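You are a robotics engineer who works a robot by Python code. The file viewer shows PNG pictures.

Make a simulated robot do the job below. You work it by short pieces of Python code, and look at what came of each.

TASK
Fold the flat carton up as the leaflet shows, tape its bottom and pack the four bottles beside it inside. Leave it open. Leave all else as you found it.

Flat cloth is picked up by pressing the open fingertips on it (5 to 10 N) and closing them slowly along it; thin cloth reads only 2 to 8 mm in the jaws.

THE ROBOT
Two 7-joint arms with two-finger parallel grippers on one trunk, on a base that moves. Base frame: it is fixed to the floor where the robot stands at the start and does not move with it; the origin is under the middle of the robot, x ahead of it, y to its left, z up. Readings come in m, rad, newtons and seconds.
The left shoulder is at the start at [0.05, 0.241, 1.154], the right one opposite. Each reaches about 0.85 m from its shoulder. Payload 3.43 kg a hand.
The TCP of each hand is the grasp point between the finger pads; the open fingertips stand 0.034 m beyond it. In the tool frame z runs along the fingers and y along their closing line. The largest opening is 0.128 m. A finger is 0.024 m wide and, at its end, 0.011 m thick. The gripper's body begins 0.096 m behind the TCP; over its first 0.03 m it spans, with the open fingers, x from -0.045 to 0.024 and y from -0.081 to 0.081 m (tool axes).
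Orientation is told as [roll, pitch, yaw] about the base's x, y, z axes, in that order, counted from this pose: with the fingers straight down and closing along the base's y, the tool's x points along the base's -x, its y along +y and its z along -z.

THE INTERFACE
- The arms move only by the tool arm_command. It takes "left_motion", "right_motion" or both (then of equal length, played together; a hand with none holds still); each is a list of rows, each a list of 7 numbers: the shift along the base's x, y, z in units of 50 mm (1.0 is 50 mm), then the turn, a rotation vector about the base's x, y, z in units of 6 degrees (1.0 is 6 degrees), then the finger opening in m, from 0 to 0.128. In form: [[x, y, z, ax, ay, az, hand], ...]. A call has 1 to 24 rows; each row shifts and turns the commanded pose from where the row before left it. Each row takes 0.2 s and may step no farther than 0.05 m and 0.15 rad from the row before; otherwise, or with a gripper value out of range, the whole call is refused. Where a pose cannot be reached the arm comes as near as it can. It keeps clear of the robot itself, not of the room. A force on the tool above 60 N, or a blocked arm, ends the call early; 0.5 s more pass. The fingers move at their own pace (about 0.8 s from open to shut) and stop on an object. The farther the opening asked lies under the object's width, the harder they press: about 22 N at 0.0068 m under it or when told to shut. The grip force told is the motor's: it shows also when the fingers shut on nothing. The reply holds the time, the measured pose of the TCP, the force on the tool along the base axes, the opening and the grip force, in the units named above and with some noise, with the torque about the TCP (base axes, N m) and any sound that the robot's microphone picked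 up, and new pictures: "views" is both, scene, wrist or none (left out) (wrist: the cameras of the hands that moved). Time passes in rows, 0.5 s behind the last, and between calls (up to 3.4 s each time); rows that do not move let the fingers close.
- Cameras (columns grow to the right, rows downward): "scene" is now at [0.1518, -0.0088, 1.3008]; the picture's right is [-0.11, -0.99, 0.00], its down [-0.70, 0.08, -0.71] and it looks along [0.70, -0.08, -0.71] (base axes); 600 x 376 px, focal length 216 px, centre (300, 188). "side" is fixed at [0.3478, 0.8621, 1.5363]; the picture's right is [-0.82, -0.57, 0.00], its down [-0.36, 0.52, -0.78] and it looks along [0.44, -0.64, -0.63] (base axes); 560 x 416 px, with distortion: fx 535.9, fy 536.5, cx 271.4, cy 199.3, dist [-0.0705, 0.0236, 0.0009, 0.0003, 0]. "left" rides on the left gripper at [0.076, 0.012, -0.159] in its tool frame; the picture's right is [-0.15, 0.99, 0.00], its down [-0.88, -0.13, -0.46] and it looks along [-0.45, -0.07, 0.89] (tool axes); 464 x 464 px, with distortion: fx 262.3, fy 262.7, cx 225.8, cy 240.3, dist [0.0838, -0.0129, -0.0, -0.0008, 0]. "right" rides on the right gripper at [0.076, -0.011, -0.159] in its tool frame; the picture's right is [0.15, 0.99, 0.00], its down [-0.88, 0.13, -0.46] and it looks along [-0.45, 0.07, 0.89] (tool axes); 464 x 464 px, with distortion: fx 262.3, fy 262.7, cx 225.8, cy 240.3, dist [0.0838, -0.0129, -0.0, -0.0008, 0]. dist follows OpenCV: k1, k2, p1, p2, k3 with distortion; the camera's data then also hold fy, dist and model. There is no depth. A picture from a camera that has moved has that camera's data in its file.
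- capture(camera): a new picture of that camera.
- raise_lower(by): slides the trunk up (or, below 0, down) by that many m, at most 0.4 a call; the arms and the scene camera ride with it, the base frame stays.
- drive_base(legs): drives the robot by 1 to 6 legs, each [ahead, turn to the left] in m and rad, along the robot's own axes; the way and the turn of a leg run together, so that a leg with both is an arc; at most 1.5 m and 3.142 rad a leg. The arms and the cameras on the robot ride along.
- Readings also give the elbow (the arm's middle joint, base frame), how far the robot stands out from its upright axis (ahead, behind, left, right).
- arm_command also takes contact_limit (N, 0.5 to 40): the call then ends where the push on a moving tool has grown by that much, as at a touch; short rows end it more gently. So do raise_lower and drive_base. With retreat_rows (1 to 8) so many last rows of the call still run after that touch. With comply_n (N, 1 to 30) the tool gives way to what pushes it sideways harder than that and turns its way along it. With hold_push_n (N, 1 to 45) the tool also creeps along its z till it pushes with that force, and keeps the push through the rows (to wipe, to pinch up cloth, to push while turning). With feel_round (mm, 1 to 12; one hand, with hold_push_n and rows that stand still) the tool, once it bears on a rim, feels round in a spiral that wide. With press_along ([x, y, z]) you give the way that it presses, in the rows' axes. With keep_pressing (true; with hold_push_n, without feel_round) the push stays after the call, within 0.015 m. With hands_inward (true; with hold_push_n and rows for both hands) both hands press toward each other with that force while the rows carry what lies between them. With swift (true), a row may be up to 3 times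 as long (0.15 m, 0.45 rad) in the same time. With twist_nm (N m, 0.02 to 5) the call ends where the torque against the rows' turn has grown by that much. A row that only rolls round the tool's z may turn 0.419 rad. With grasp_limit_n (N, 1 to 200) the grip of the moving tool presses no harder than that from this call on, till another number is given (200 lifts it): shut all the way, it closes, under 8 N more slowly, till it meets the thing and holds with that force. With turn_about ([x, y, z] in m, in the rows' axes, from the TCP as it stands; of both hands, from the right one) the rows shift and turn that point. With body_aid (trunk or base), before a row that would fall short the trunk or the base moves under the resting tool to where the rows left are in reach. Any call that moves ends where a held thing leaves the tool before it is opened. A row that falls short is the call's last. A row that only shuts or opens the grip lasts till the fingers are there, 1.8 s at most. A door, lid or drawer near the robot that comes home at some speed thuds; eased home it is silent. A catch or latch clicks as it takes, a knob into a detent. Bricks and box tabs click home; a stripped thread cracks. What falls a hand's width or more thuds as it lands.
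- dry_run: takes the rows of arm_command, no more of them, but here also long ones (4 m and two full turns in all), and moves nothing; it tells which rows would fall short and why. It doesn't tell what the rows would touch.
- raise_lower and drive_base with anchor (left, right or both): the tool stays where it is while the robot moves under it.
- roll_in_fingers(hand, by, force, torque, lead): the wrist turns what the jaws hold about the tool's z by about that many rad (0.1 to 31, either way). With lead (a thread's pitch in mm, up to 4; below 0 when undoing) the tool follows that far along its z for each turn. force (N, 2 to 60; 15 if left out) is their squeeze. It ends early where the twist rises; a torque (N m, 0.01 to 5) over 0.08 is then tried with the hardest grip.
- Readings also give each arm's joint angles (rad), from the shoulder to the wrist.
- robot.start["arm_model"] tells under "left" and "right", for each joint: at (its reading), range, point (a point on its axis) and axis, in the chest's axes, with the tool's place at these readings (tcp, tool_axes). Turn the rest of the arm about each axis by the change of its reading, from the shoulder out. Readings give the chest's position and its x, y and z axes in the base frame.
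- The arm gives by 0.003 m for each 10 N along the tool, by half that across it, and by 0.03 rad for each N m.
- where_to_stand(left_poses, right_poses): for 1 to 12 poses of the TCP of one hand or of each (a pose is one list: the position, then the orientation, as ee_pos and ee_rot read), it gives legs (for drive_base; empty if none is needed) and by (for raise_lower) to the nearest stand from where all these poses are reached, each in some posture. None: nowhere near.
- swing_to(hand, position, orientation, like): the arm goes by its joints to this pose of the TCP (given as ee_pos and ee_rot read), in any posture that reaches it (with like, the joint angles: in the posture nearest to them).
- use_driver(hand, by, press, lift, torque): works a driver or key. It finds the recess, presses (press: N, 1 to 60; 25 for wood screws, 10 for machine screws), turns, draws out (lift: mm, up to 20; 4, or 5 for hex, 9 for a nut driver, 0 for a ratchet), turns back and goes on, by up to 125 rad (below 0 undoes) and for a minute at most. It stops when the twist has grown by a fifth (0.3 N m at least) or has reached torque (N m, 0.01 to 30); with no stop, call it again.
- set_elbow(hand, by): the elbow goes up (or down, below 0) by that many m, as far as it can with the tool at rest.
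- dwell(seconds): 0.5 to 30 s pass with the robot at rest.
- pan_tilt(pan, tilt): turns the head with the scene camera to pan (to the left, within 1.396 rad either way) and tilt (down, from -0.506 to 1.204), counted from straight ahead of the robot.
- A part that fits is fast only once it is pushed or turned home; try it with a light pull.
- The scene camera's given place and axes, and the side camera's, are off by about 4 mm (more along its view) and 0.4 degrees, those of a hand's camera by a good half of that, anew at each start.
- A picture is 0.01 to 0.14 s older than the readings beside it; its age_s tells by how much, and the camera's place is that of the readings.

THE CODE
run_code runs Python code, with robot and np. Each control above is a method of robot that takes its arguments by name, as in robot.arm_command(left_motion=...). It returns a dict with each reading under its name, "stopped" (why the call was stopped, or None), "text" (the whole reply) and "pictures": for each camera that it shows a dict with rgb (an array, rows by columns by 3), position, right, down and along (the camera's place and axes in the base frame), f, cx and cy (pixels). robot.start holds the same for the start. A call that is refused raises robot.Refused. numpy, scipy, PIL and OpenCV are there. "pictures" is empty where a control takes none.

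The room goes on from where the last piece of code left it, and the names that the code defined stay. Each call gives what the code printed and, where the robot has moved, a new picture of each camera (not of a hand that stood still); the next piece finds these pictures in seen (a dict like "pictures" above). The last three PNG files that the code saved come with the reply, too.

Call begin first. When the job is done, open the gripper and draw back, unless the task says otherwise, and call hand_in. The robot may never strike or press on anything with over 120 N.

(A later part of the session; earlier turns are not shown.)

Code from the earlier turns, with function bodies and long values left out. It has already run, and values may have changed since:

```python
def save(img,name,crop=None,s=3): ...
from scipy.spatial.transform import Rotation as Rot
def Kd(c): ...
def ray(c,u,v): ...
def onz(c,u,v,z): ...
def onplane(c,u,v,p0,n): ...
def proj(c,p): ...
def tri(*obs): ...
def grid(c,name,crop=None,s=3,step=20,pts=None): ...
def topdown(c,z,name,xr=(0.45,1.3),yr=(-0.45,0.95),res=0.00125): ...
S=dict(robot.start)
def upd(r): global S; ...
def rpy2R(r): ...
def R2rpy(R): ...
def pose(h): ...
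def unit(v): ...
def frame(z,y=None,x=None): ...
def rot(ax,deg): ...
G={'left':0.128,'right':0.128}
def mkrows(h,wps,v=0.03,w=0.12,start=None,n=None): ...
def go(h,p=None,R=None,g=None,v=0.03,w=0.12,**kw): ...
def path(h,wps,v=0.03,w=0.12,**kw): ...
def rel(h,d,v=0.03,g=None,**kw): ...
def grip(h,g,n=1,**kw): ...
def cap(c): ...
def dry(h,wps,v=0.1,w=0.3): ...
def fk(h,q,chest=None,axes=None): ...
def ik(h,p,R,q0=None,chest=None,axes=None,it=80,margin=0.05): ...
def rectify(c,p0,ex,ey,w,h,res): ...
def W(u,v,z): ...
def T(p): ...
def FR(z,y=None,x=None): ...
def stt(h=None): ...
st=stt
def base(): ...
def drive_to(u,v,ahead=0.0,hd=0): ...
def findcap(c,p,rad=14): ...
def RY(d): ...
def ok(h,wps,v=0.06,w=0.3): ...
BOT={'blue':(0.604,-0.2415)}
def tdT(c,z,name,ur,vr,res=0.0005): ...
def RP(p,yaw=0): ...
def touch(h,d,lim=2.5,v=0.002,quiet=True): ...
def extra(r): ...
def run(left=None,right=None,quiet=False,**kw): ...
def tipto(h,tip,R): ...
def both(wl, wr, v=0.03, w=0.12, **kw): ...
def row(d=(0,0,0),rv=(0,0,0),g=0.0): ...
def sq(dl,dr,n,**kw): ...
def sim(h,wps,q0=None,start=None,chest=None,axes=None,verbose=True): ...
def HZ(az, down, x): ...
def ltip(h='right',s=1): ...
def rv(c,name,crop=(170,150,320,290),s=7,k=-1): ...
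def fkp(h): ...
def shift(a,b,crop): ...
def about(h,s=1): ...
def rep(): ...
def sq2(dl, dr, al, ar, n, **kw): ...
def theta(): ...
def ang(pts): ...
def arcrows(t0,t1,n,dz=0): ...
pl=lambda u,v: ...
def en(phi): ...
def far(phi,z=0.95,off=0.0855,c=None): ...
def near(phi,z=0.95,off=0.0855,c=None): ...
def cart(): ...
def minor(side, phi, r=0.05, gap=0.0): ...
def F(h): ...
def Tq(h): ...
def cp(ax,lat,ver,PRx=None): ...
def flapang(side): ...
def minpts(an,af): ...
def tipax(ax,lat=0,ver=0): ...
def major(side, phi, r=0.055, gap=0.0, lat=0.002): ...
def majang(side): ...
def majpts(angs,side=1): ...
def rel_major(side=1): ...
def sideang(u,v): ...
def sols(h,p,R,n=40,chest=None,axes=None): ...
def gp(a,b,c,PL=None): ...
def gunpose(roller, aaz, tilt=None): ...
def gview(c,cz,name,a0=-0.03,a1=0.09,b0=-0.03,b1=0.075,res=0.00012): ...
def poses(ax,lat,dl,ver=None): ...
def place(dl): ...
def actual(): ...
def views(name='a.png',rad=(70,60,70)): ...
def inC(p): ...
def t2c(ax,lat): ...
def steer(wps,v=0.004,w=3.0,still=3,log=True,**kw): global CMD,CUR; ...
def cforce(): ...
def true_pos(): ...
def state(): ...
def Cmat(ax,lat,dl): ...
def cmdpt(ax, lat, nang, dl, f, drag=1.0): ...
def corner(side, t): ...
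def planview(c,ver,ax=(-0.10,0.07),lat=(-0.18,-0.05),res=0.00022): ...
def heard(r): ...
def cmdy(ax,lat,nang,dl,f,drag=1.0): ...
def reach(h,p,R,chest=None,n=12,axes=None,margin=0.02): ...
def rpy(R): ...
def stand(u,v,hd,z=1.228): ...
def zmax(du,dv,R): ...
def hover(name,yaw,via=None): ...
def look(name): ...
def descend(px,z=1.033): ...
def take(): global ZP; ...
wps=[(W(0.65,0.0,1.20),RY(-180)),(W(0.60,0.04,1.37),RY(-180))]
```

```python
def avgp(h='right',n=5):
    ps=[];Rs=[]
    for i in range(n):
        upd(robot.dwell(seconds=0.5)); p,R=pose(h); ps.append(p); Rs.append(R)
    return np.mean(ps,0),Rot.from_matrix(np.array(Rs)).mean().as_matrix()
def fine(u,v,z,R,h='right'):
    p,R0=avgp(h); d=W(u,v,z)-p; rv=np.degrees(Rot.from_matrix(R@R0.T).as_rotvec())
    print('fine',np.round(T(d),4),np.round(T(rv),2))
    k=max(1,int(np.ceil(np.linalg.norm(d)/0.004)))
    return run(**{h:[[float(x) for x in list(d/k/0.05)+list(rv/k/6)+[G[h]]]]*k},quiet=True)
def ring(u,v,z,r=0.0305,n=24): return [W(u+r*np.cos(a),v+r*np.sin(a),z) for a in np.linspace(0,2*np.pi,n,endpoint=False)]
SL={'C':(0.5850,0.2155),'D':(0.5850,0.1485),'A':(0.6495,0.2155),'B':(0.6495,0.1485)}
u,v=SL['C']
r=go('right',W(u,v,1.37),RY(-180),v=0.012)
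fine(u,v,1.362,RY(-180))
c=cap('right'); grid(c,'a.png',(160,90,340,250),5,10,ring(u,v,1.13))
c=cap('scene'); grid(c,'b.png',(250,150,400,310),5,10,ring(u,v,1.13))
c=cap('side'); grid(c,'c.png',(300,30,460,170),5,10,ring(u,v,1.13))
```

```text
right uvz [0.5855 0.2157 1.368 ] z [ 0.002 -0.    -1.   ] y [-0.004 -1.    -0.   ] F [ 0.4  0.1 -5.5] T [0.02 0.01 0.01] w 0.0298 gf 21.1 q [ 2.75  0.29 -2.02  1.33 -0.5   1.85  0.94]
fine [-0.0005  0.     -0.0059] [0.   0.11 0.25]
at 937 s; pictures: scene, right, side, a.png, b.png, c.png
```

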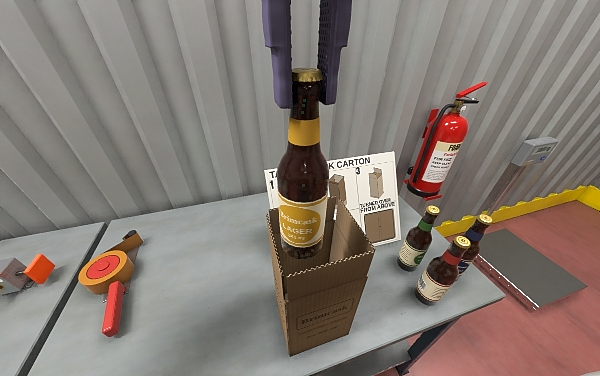

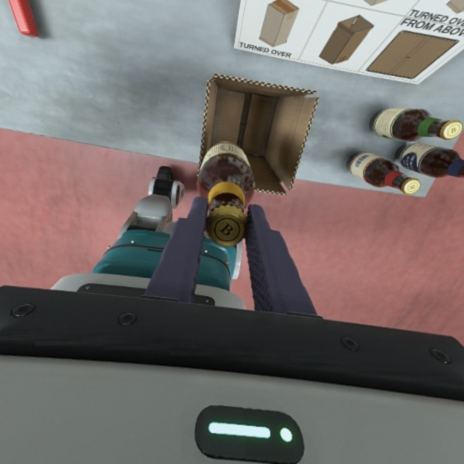

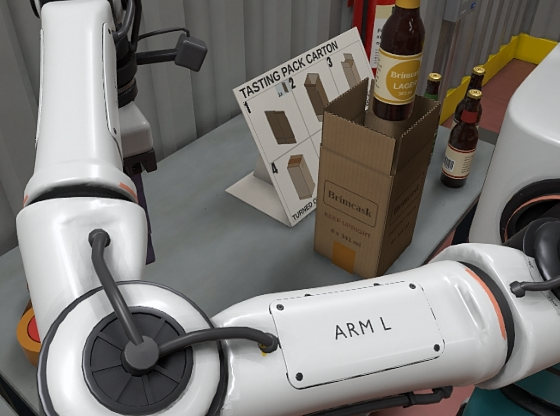

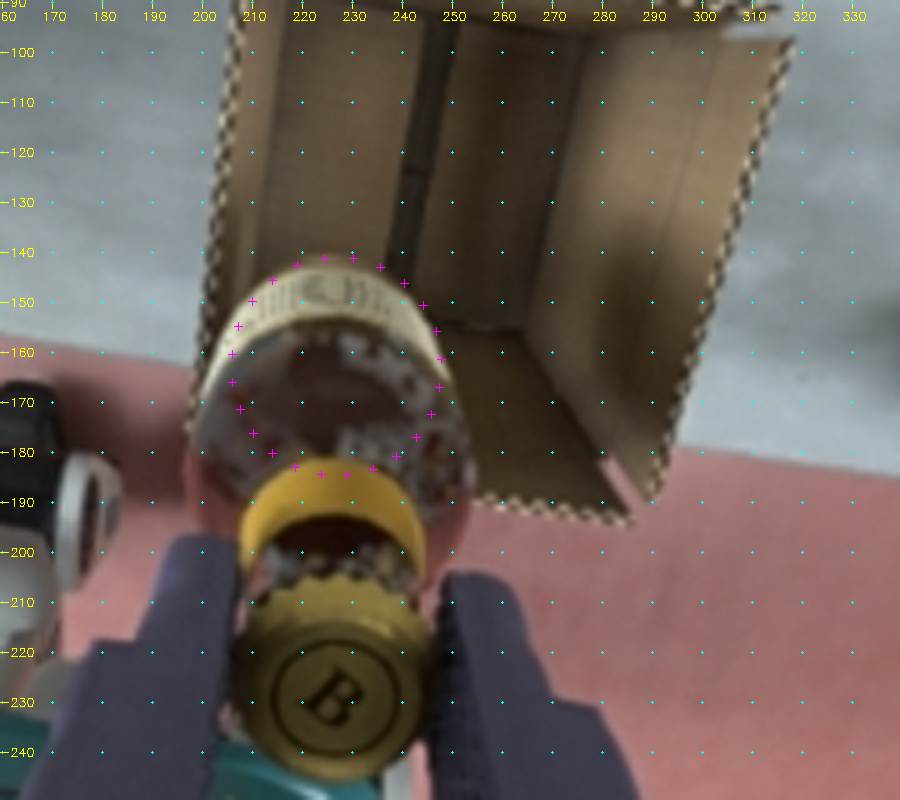

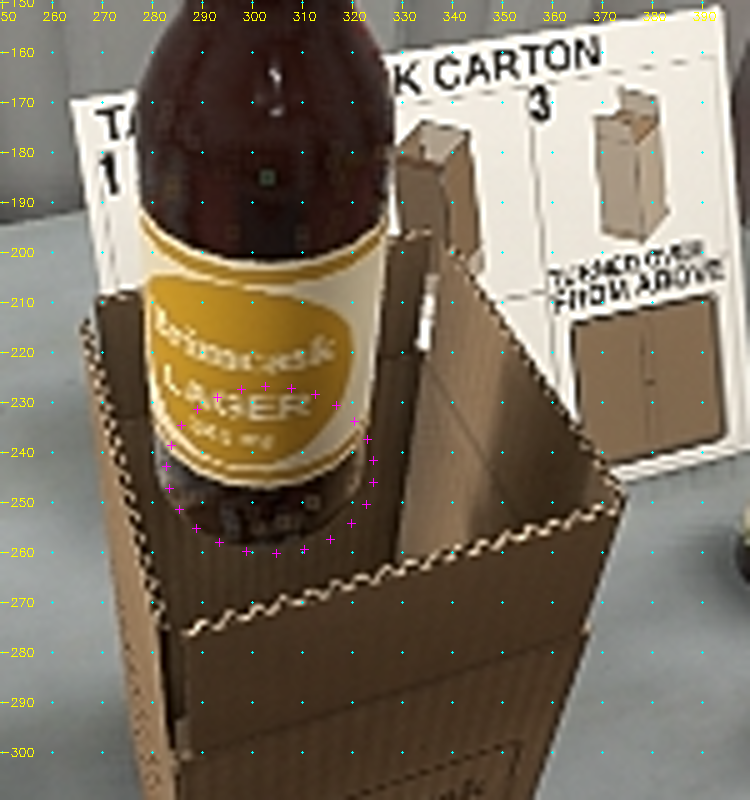

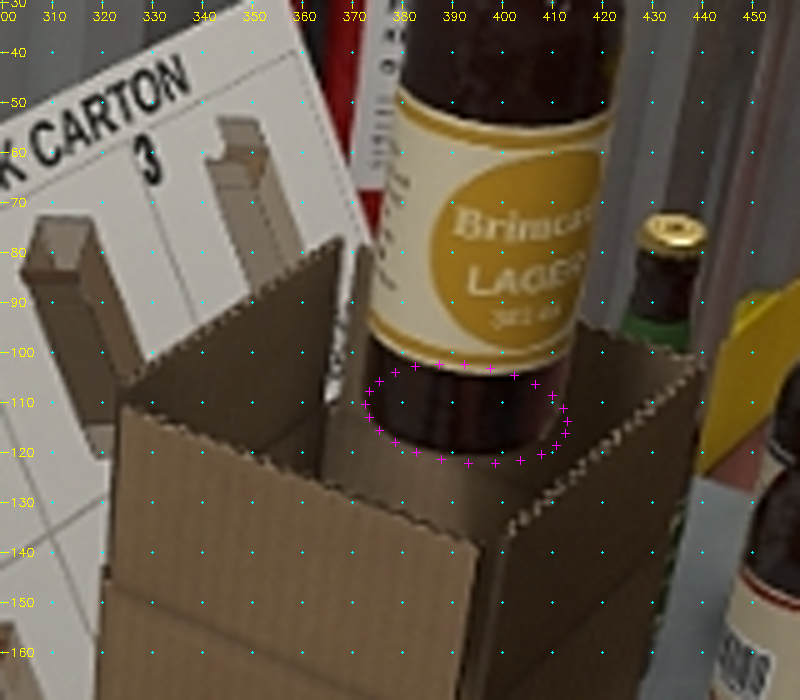

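```python
def lower_to(z,lim=2.5,v=0.005):
    p=pose('right')[0]
    return rel('right',[0,0,z-p[2]],v=v,contact_limit=lim)
r=lower_to(1.27)
if not r['stopped']: r=lower_to(1.075)
c=cap('right'); save(c,'a.png',(120,40,400,300),3)
```

```text
right uvz [0.5842 0.2163 1.2714] z [-0.007  0.001 -1.   ] y [ 0.004 -1.    -0.001] F [-0.4  1.1 -5.9] T [-0.01  0.01  0.02] w 0.0298 gf 21.7 q [ 2.67  0.4  -2.03  1.68 -0.58  1.59  1.04]
right uvz [0.5857 0.2155 1.075 ] z [-0.007  0.001 -1.   ] y [ 0.004 -1.    -0.001] F [-0.5  0.5 -5.3] T [-0.02 -0.    0.01] w 0.0298 gf 20.8 q [ 2.45  0.37 -2.23  2.07 -0.88  1.06  1.22]
at 951 s; pictures: scene, right, side, a.png
```

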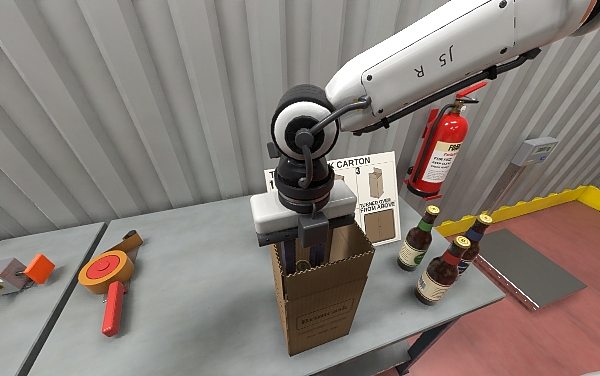

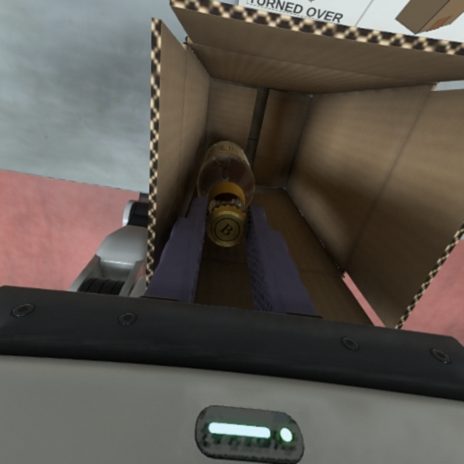

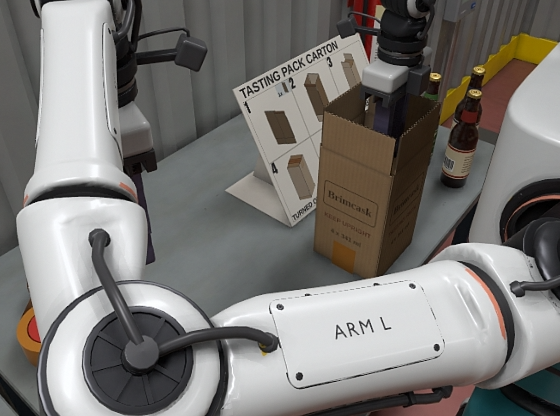

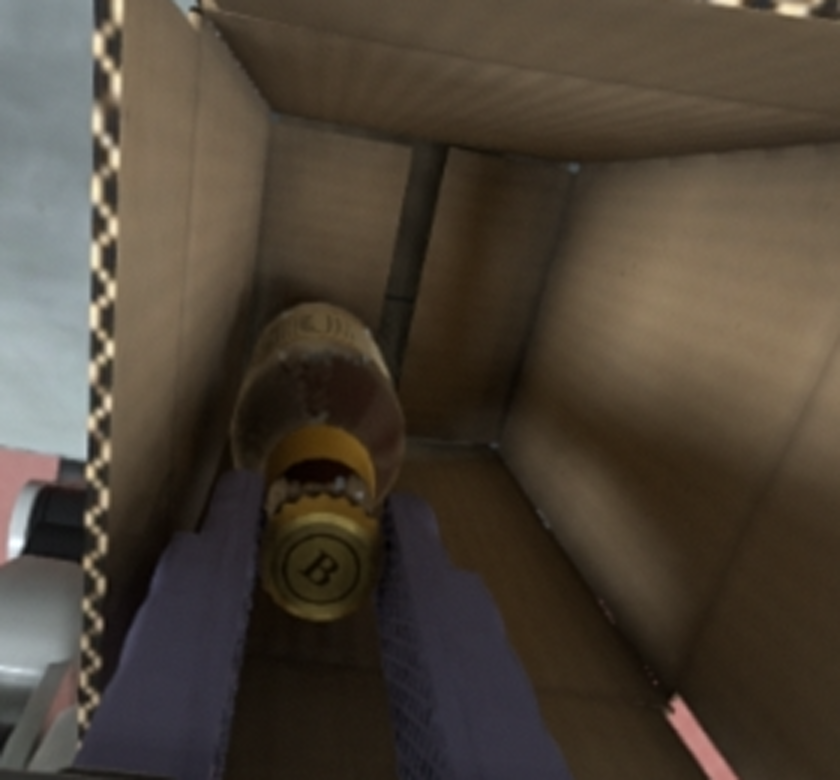

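```python
print(ZP)
r=lower_to(ZP+0.001,lim=7,v=0.002)
r=upd(robot.dwell(seconds=0.6)); st('right'); print(S.get('right_mean force'))
c=cap('right'); save(c,'a.png',(120,40,400,300),3)
cs=cap('side'); save(cs,'b.png',(280,40,480,300),4)
```

```text
1.0343
STOP 0 stopped in row 19 (right hand): the force on the tool changed by as much as was asked; the commanded
right uvz [0.5854 0.218  1.0414] z [-0.007  0.001 -1.   ] y [ 0.004 -1.    -0.001] F [-0.2 -0.1 -4.3] T [ 0.01 -0.03  0.02] w 0.0298 gf 21.5 q [ 2.4   0.34 -2.27  2.09 -0.95  0.97  1.27]
right uvz [0.5855 0.218  1.0413] z [-0.007  0.001 -1.   ] y [ 0.004 -1.    -0.001] F [ 0.5 -0.5 -5.4] T [-0.03  0.01  0.05] w 0.0298 gf 21.2 q [ 2.4   0.34 -2.27  2.09 -0.95  0.97  1.27]
[0.21, 0.03, -5.01]
at 956 s; pictures: scene, right, side, a.png, b.png
```

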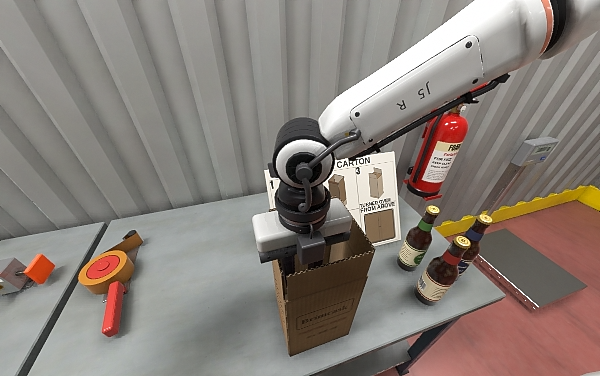

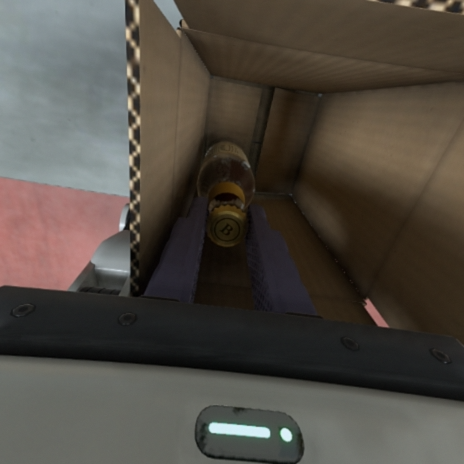

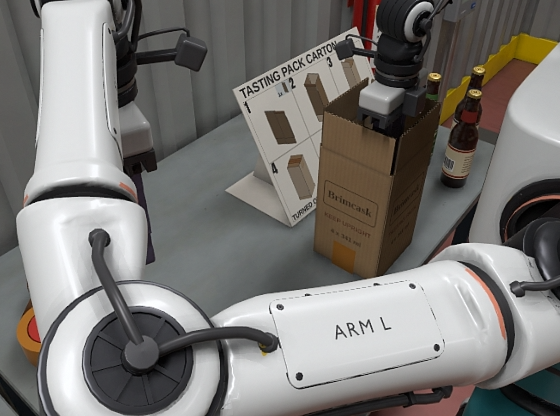

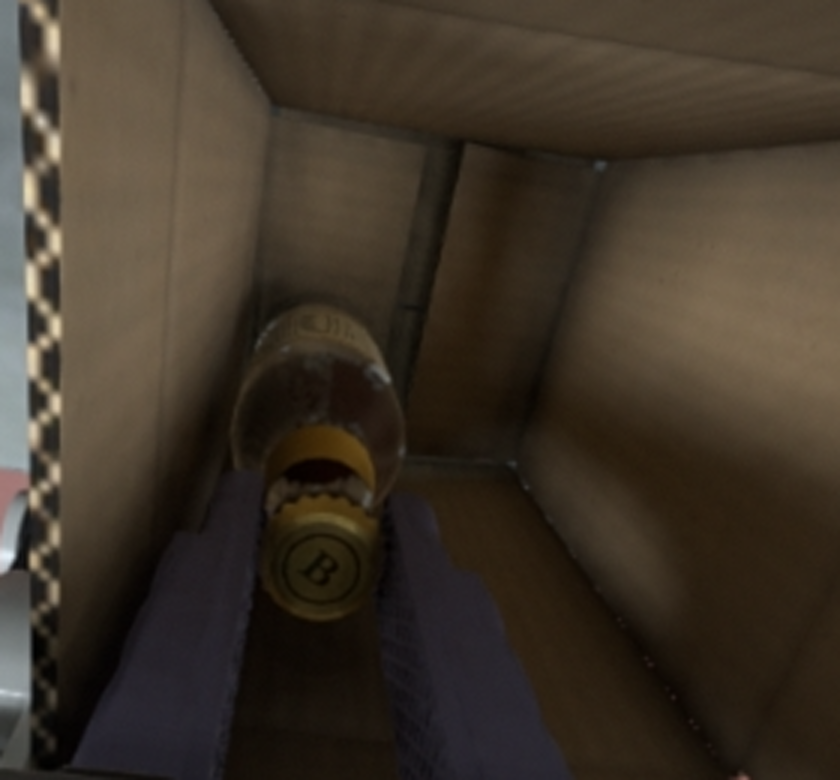

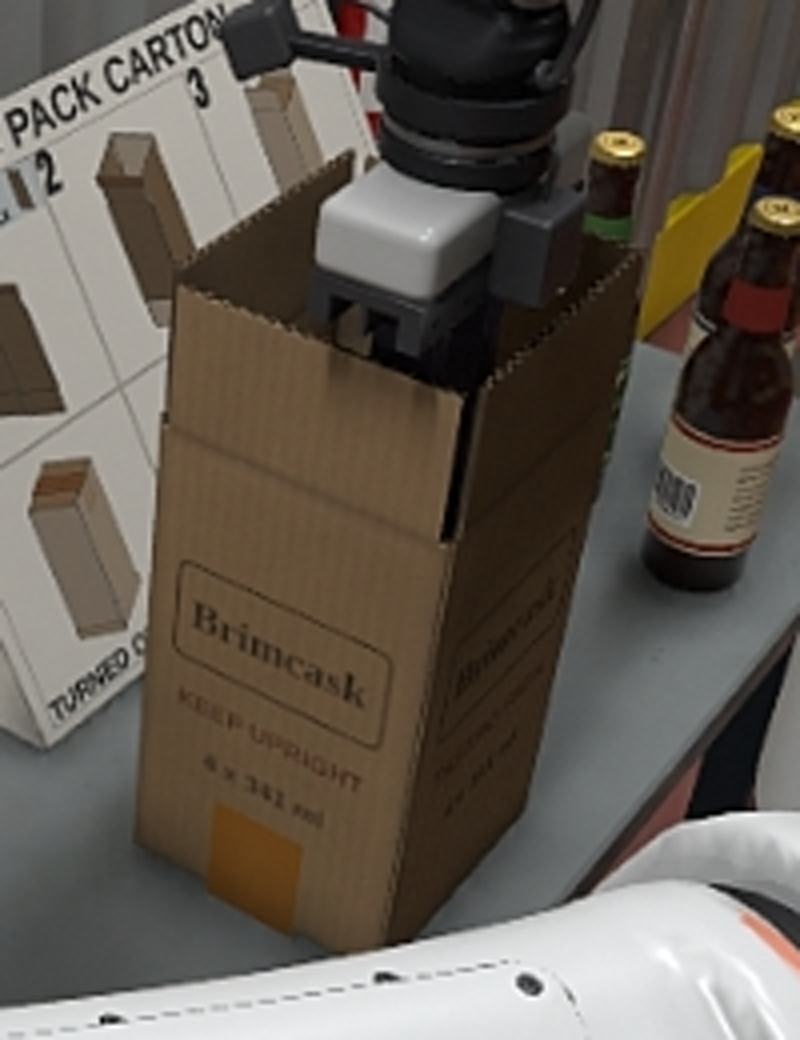

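```python
def release(sv):
    r=run(right=[row((0,0,-0.0015),g=0.0),row(g=0.0),row(g=0.033),row((0,0.001*sv,0),g=0.037),row((0,0.001*sv,0),g=0.041),row(g=0.041),row(g=0.041)])
    r=rel('right',W(0,0,0.03),v=0.005,quiet=True,contact_limit=4)
    if not r['stopped']: r=rel('right',W(0,0,0.13),v=0.012)
release(-1)
c=cap('right'); save(c,'a.png',(120,40,400,300),3)
tdT(c,1.031,'b.png',(0.51,0.73),(0.07,0.29),res=0.0003)
```

```text
right uvz [0.5862 0.2161 1.0397] z [-0.007  0.001 -1.   ] y [ 0.004 -1.    -0.001] F [ 0.1 -0.3 -0.4] T [-0.    0.03  0.01] w 0.0414 gf 0.2 q [ 2.4   0.34 -2.28  2.1  -0.95  0.97  1.27]
right uvz [0.5843 0.2142 1.2013] z [-0.007  0.003 -1.   ] y [ 0.005 -1.    -0.003] F [-1.   0.1 -0.1] T [0.01 0.02 0.  ] w 0.0414 gf 0.1 q [ 2.6   0.44 -2.07  1.87 -0.68  1.41  1.11]
at 962 s; pictures: scene, right, side, a.png, b.png
```

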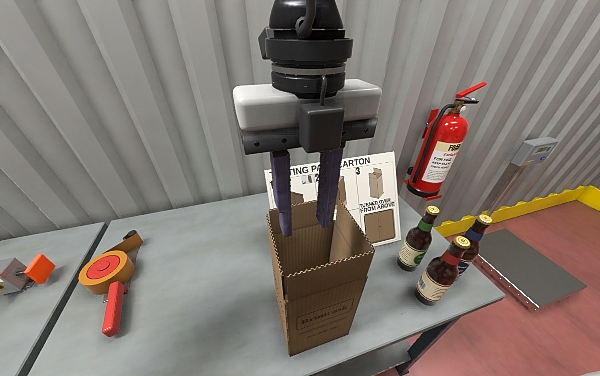

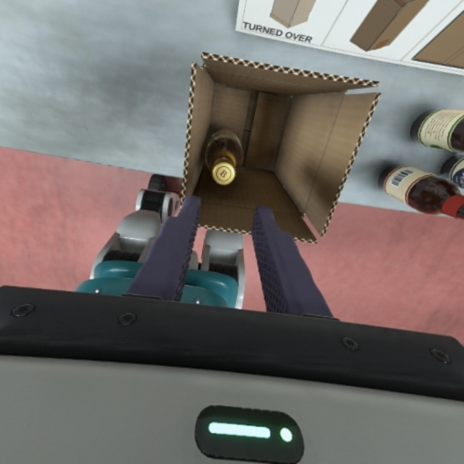

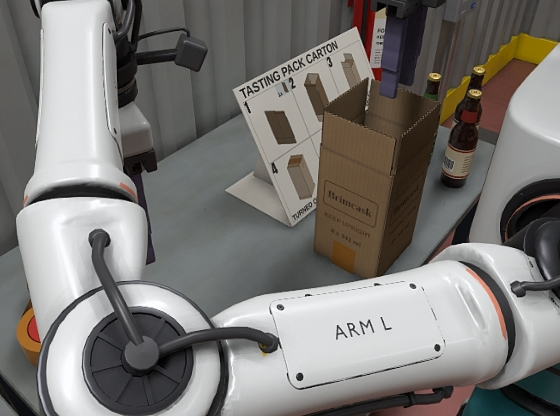

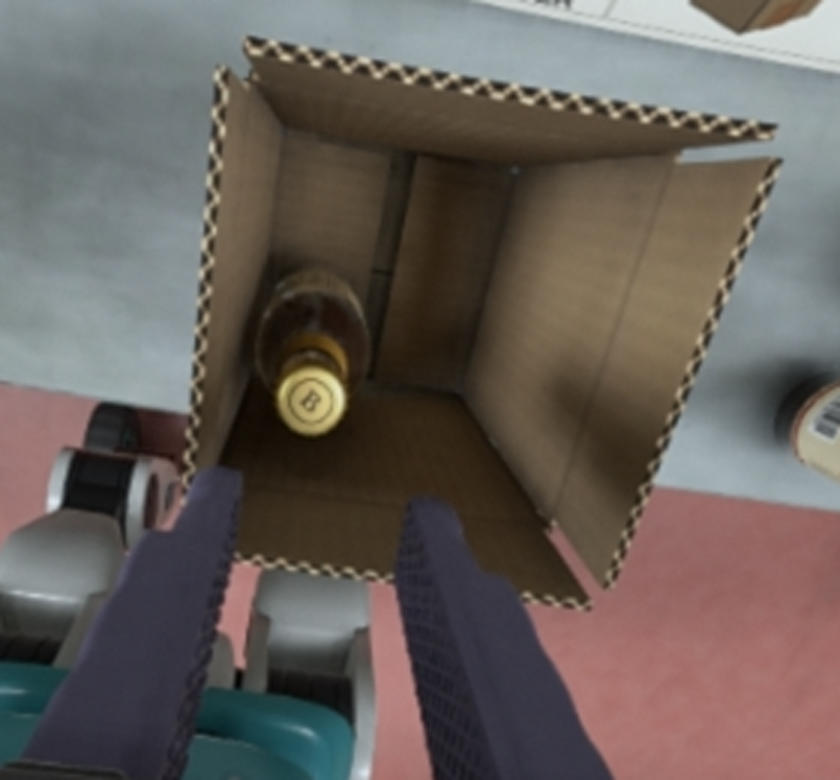

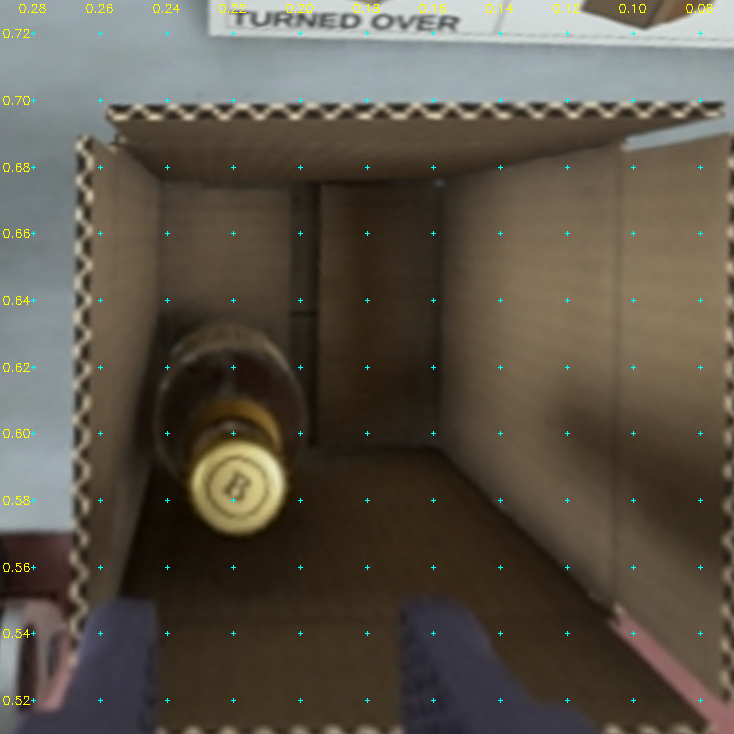

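```python
d=hover('red',-180)
```

```text
every row is in reach
cap px [215.5 196.1] shift [0.0013 0.0095 0.    ] cap at [ 0.5726 -0.1218  1.025 ]
right uvz [ 0.57   -0.1322  1.0988] z [ 0.003  0.006 -1.   ] y [ 0.009 -1.    -0.006] F [ 0.5  0.2 -0.4] T [-0.03  0.02  0.02] w 0.06 gf 0.0 q [ 2.62  1.56 -2.27  2.   -1.4   1.88  0.46]
at 967 s; pictures: scene, right, side, a.png
```

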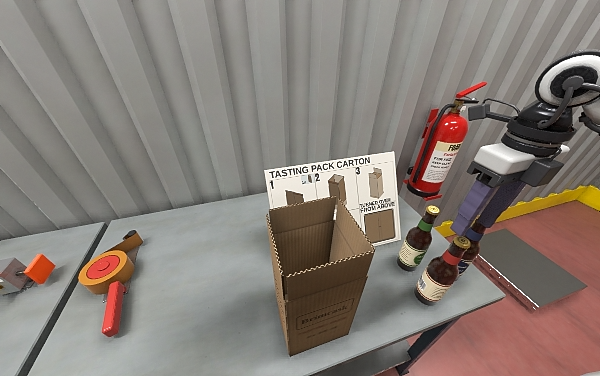

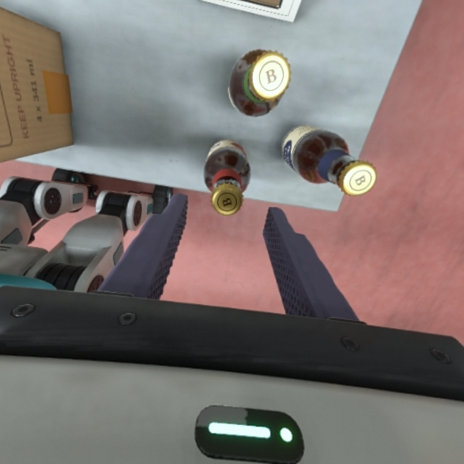

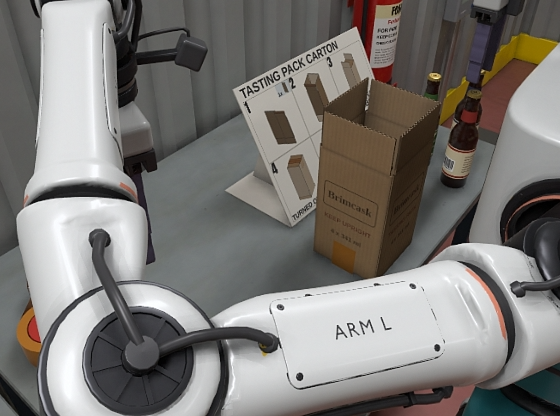

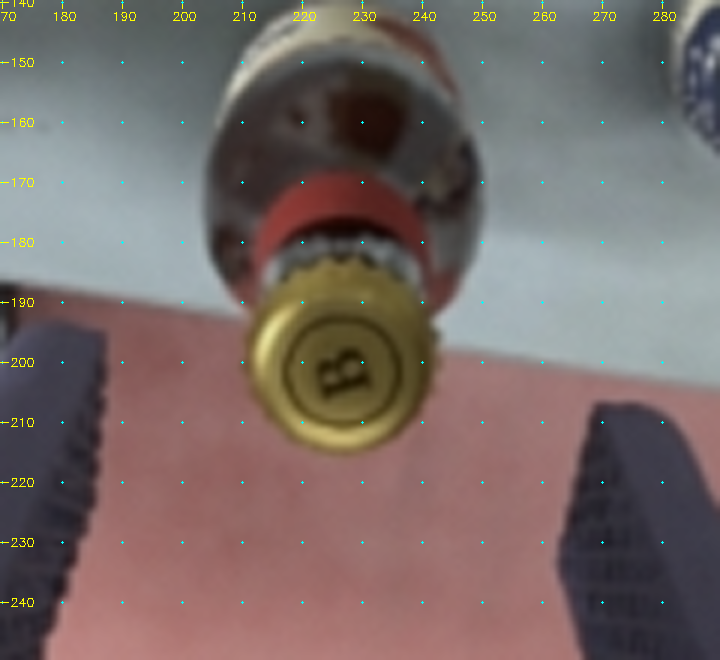

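```python
def descend(px,z=1.033,ref=(227.0,199.5)):
    c=cap('right')
    d=onz(c,*px,1.025)-onz(c,*ref,1.025); print('shift',np.round(T(d),4))
    r=rel('right',d,v=0.004,quiet=True)
    p=pose('right')[0]
    r=rel('right',[0,0,z-p[2]],v=0.005,contact_limit=5)
    c=cap('right'); grid(c,'a.png',(160,130,300,290),5,10,[pose('right')[0]+[0,0,1.025-z]])
descend((226.7,201.5))
```

```text
shift [-0.0019 -0.      0.    ]
right uvz [ 0.569  -0.1331  1.034 ] z [ 0.001  0.006 -1.   ] y [ 0.004 -1.    -0.006] F [ 0.4  1.  -0.1] T [-0.02  0.01 -0.01] w 0.06 gf 0.1 q [ 2.45  1.64 -2.28  2.07 -1.54  1.74  0.45]
at 970 s; pictures: scene, right, side, a.png
```

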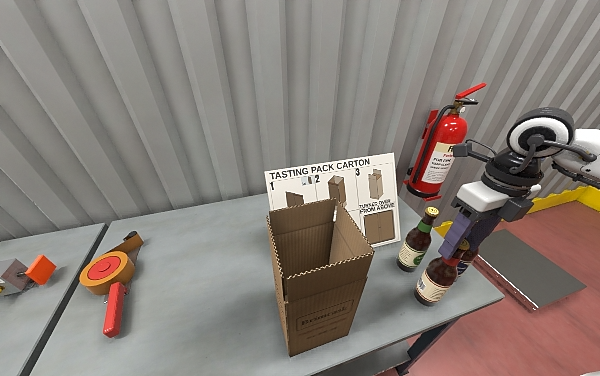

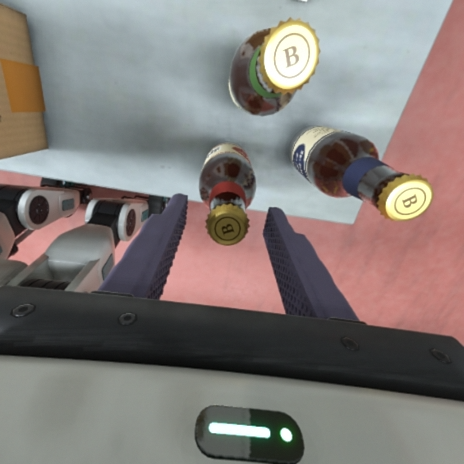

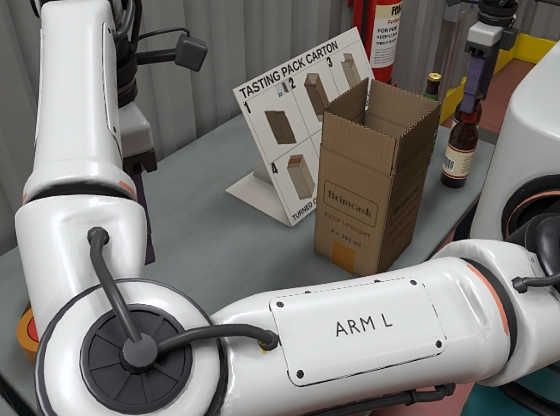

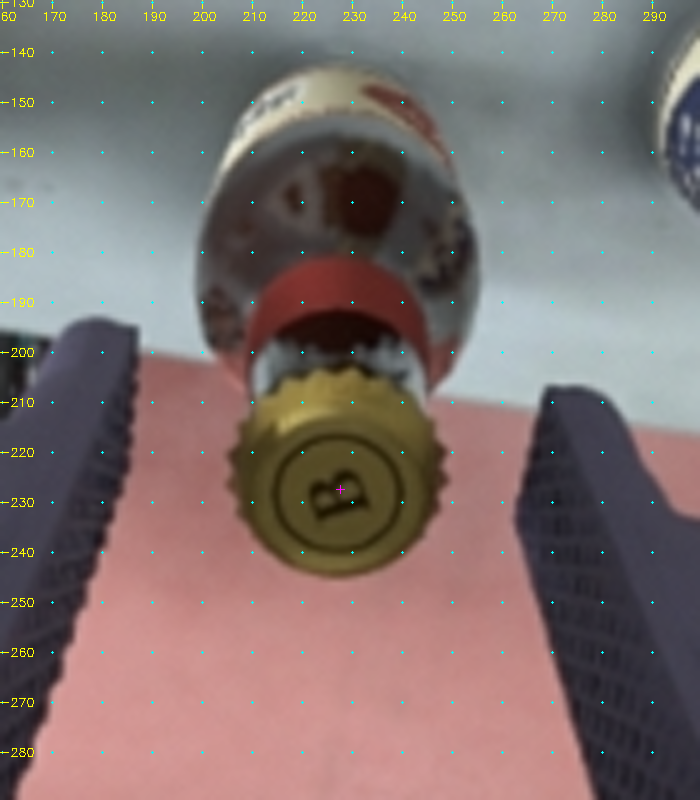

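```python
def carry(slot,yaw,pre=()):
    u,v=SL[slot]
    wps=list(pre)+[(W(0.59,0.0,1.20),RY(yaw)),(W(0.60,0.04,1.37),RY(yaw))]
    if not ok('right',wps+[(W(u,v,1.37),RY(yaw)),(W(u,v,1.035),RY(yaw))]): return
    r=path('right',wps,v=0.015,w=0.08)
    if r['stopped'] or pose('right')[0][2]<1.364: print('NOT HIGH ENOUGH'); return
    r=go('right',W(u,v,1.37),RY(yaw),v=0.012)
    fine(u,v,1.362,RY(yaw))
    views(u,v)
def views(u,v,z=1.13):
    c=cap('right'); grid(c,'a.png',(130,70,330,250),5,10,ring(u,v,z))
    c=cap('scene'); grid(c,'b.png',(250,150,400,310),5,10,ring(u,v,z))
    c=cap('side'); grid(c,'c.png',(300,30,460,170),5,10,ring(u,v,z))
take()
carry('D',-180,[(W(0.57,-0.10,1.09),RY(-180))])
```

```text
right uvz [ 0.5678 -0.1328  1.036 ] z [ 0.001  0.004 -1.   ] y [ 0.004 -1.    -0.004] F [-0.6 -1.6  3.9] T [-0.07  0.06 -0.01] w 0.0287 gf 21.6 q [ 2.45  1.64 -2.28  2.07 -1.53  1.74  0.45]
right uvz [ 0.5692 -0.1304  1.0534] z [ 0.002  0.006 -1.   ] y [ 0.006 -1.    -0.006] F [-0.6  0.5 -5.6] T [-0.05 -0.    0.  ] w 0.0287 gf 21.6 q [ 2.46  1.62 -2.23  2.06 -1.49  1.78  0.46]
every row is in reach
right uvz [0.5993 0.0379 1.3718] z [ 0.001 -0.006 -1.   ] y [-0.005 -1.     0.006] F [-0.2 -0.3 -5.6] T [-0.01 -0.01  0.  ] w 0.0287 gf 20.7 q [ 2.79  0.68 -2.12  1.42 -0.73  2.02  0.68]
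right uvz [0.5856 0.1489 1.3684] z [ 0.004  0.005 -1.   ] y [ 0.007 -1.    -0.005] F [-0.1 -0.  -5.6] T [ 0.03 -0.01  0.  ] w 0.0287 gf 21.7 q [ 2.78  0.47 -2.05  1.45 -0.57  1.88  0.87]
fine [-0.001  -0.0005 -0.0065] [-0.17  0.23 -0.29]
at 986 s; pictures: scene, right, side, a.png, b.png, c.png
```

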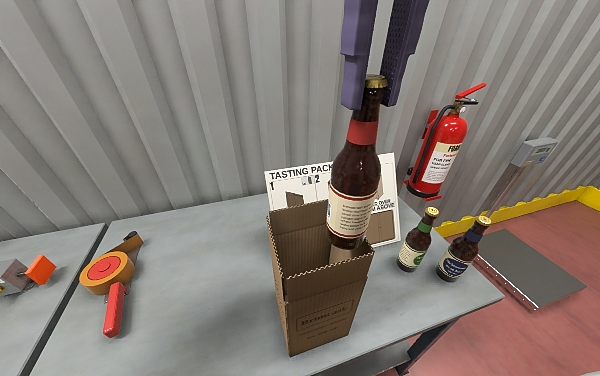

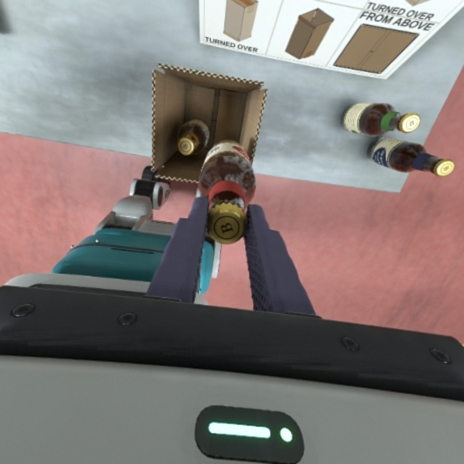

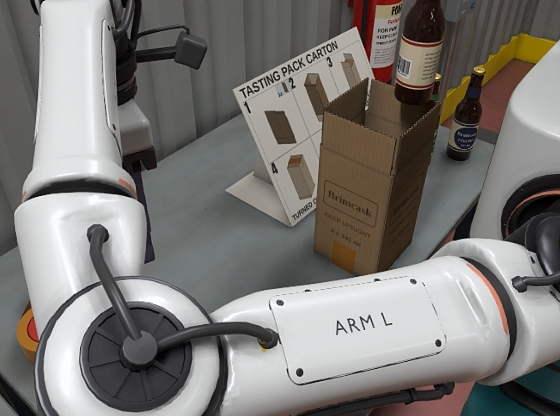

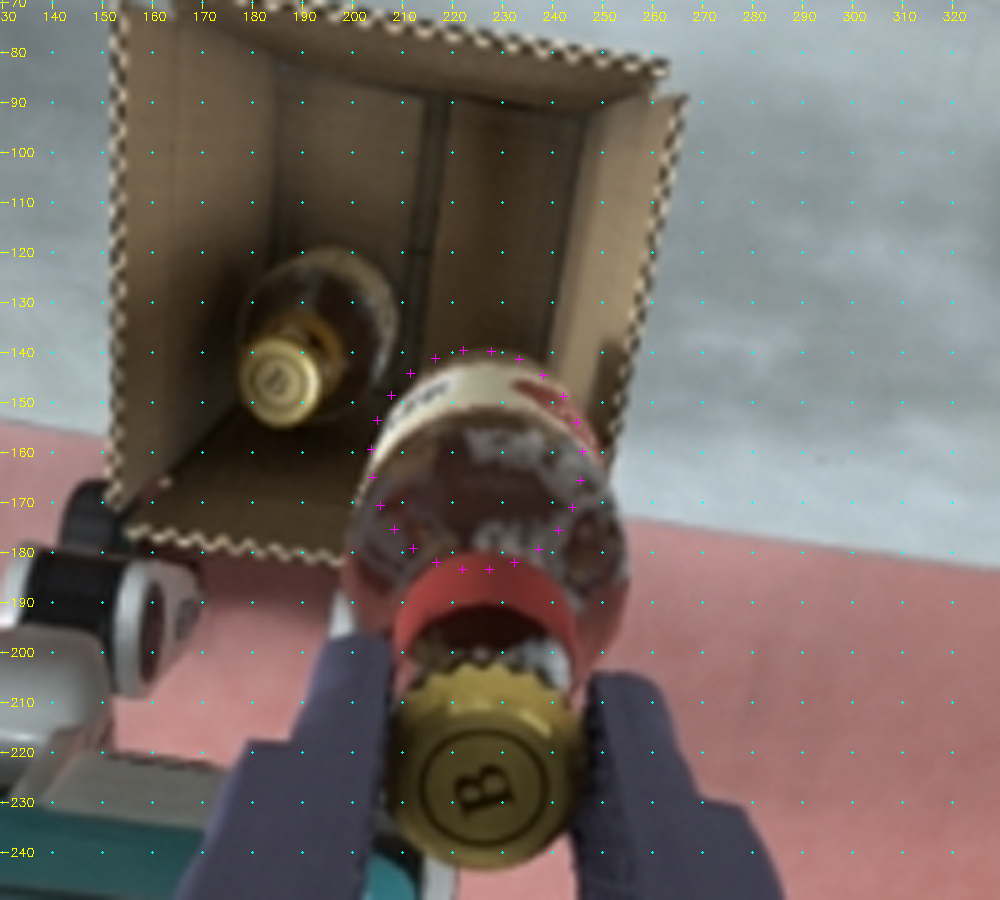

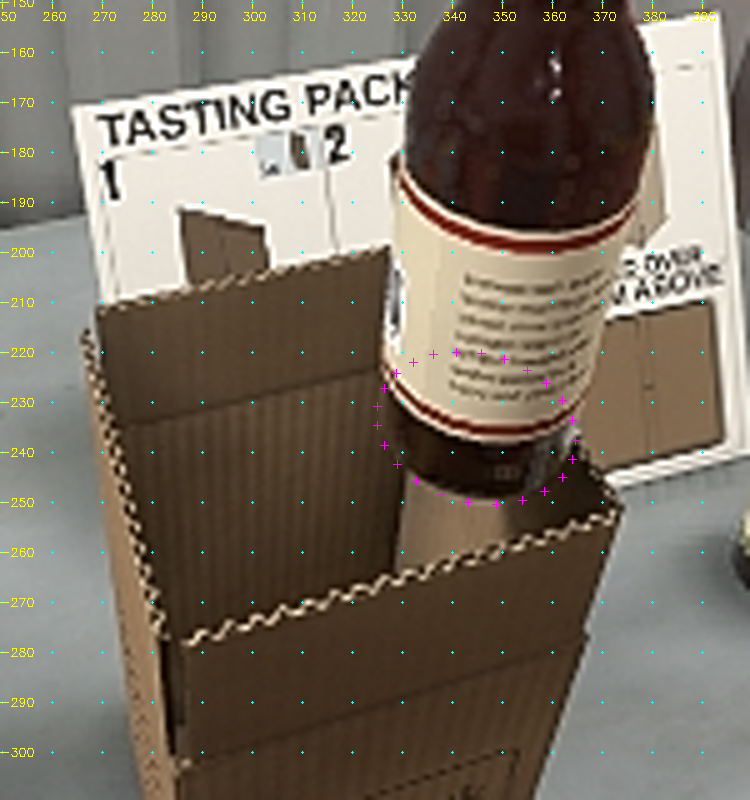

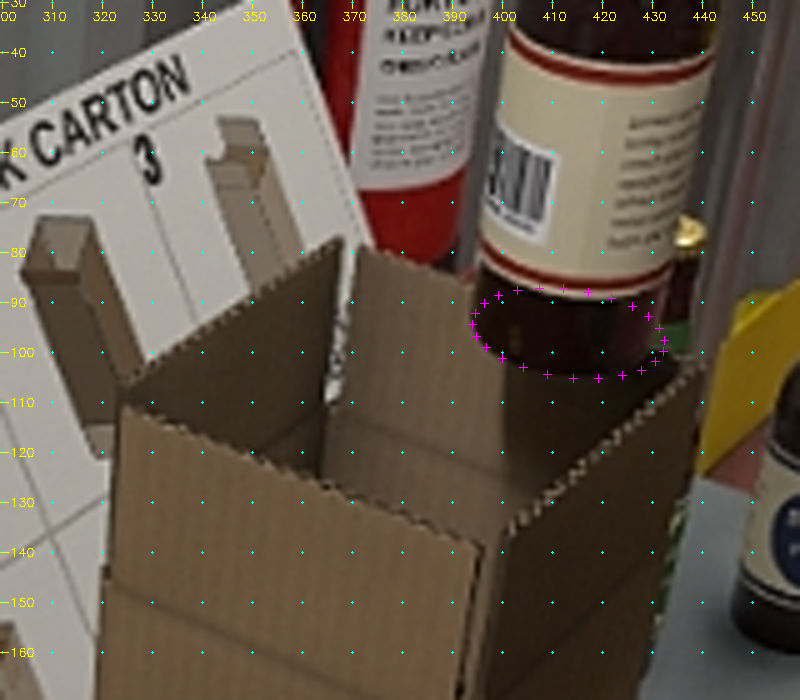

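```python
def insert():
    r=lower_to(1.27)
    if r['stopped']: return False
    r=lower_to(1.075)
    if r['stopped']: return False
    r=lower_to(ZP+0.001,lim=6,v=0.002)
    print('above pick height',pose('right')[0][2]-ZP)
    return True
okk=insert()
c=cap('right'); save(c,'a.png',(60,20,360,300),3)
```

```text
right uvz [0.5822 0.1499 1.2694] z [-0.009  0.001 -1.   ] y [-0.006 -1.    -0.001] F [ 0.2 -0.5 -5.1] T [0.01 0.01 0.03] w 0.0286 gf 21.3 q [ 2.68  0.6  -2.04  1.78 -0.67  1.66  1.01]
right uvz [0.5834 0.1493 1.0737] z [-0.009 -0.001 -1.   ] y [-0.006 -1.     0.001] F [ 0.8 -1.3 -6.2] T [0.04 0.01 0.01] w 0.0286 gf 21.2 q [ 2.39  0.66 -2.2   2.17 -1.06  1.21  1.22]
STOP 0 stopped in row 19 (right hand): the force on the tool changed by as much as was asked; the commanded
right uvz [0.5831 0.1489 1.0459] z [-0.009  0.001 -1.   ] y [-0.006 -1.    -0.001] F [ 0.2  0.8 -5.4] T [0.01 0.02 0.01] w 0.0286 gf 21.4 q [ 2.3   0.66 -2.2   2.19 -1.16  1.16  1.27]
above pick height 0.00990000000000002
at 1003 s; pictures: scene, right, side, a.png
```

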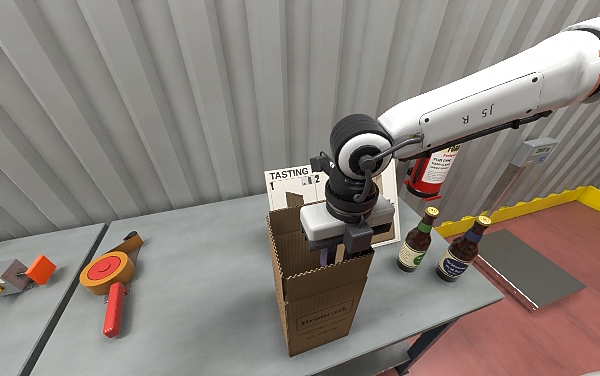

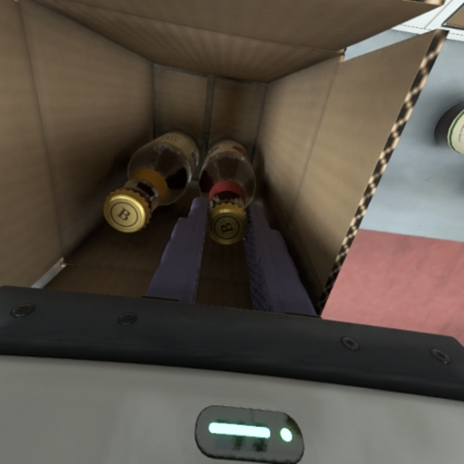

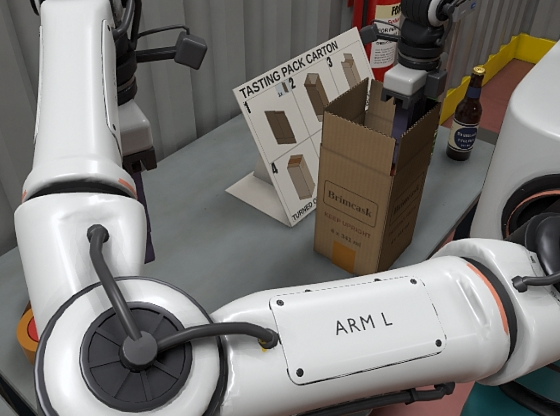

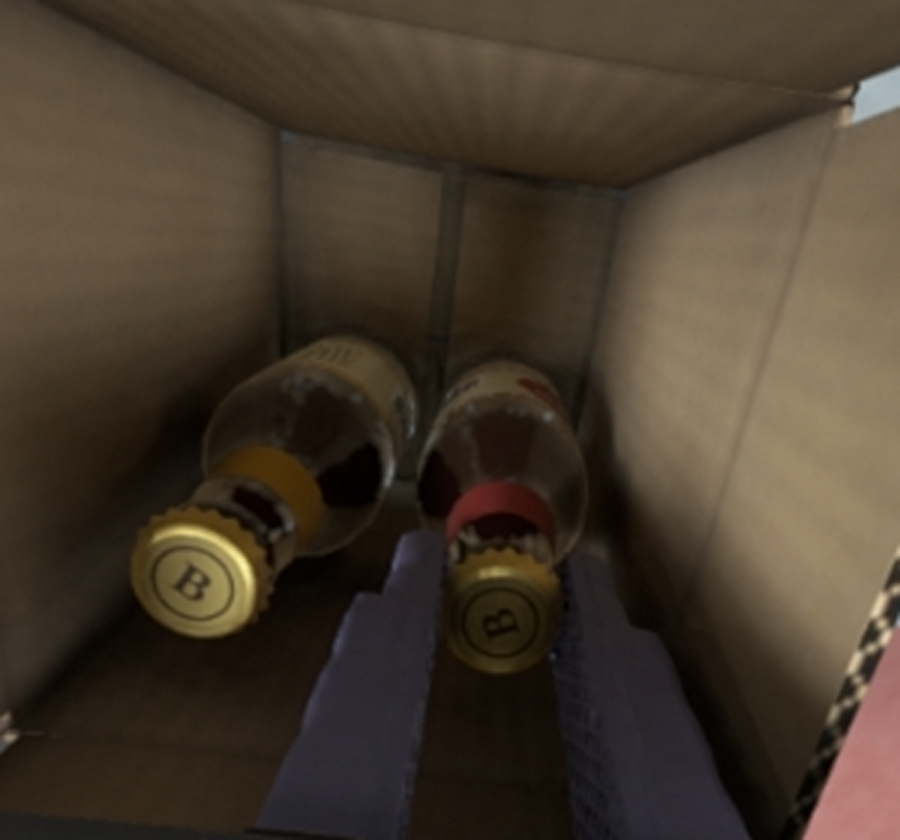

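```python
def settle():
    for i in range(5):
        r=run(right=[row((0,0,-0.001)),row(),row(),row()],quiet=True)
        f=S['right_mean force'][2]; print('z %.4f Fz %.1f'%(pose('right')[0][2],f))
        if f>-2.8: return True
    return False
def release(sv):
    r=run(right=[row(g=0.033),row((0,0.001*sv,0),g=0.037),row((0,0.001*sv,0),g=0.041),row(g=0.041),row(g=0.041)])
    r=rel('right',W(0,0,0.03),v=0.005,quiet=True,contact_limit=4)
    if not r['stopped']: r=rel('right',W(0,0,0.13),v=0.012)
if settle():
    release(+1)
    c=cap('right'); save(c,'a.png',(60,20,360,300),3)
    tdT(c,1.031,'b.png',(0.51,0.73),(0.07,0.29),res=0.0003)
    tdT(c,1.118,'c.png',(0.51,0.73),(0.07,0.29),res=0.0003)
```

```text
z 1.0458 Fz -4.8
z 1.0428 Fz -5.2
z 1.0426 Fz -4.5
z 1.0426 Fz -4.3
z 1.0425 Fz -0.3
right uvz [0.5836 0.151  1.0404] z [-0.008  0.003 -1.   ] y [-0.006 -1.    -0.003] F [-0.6  0.3 -0.4] T [-0.02  0.01  0.  ] w 0.0414 gf 0.0 q [ 2.29  0.65 -2.2   2.19 -1.17  1.15  1.28]
right uvz [0.5829 0.1517 1.198 ] z [-0.008  0.001 -1.   ] y [-0.006 -1.    -0.001] F [ 0.8 -0.2  0.2] T [-0.05  0.04 -0.02] w 0.0414 gf 0.1 q [ 2.52  0.67 -1.99  1.97 -0.83  1.53  1.13]
at 1015 s; pictures: scene, right, left, side, a.png, b.png, c.png
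```

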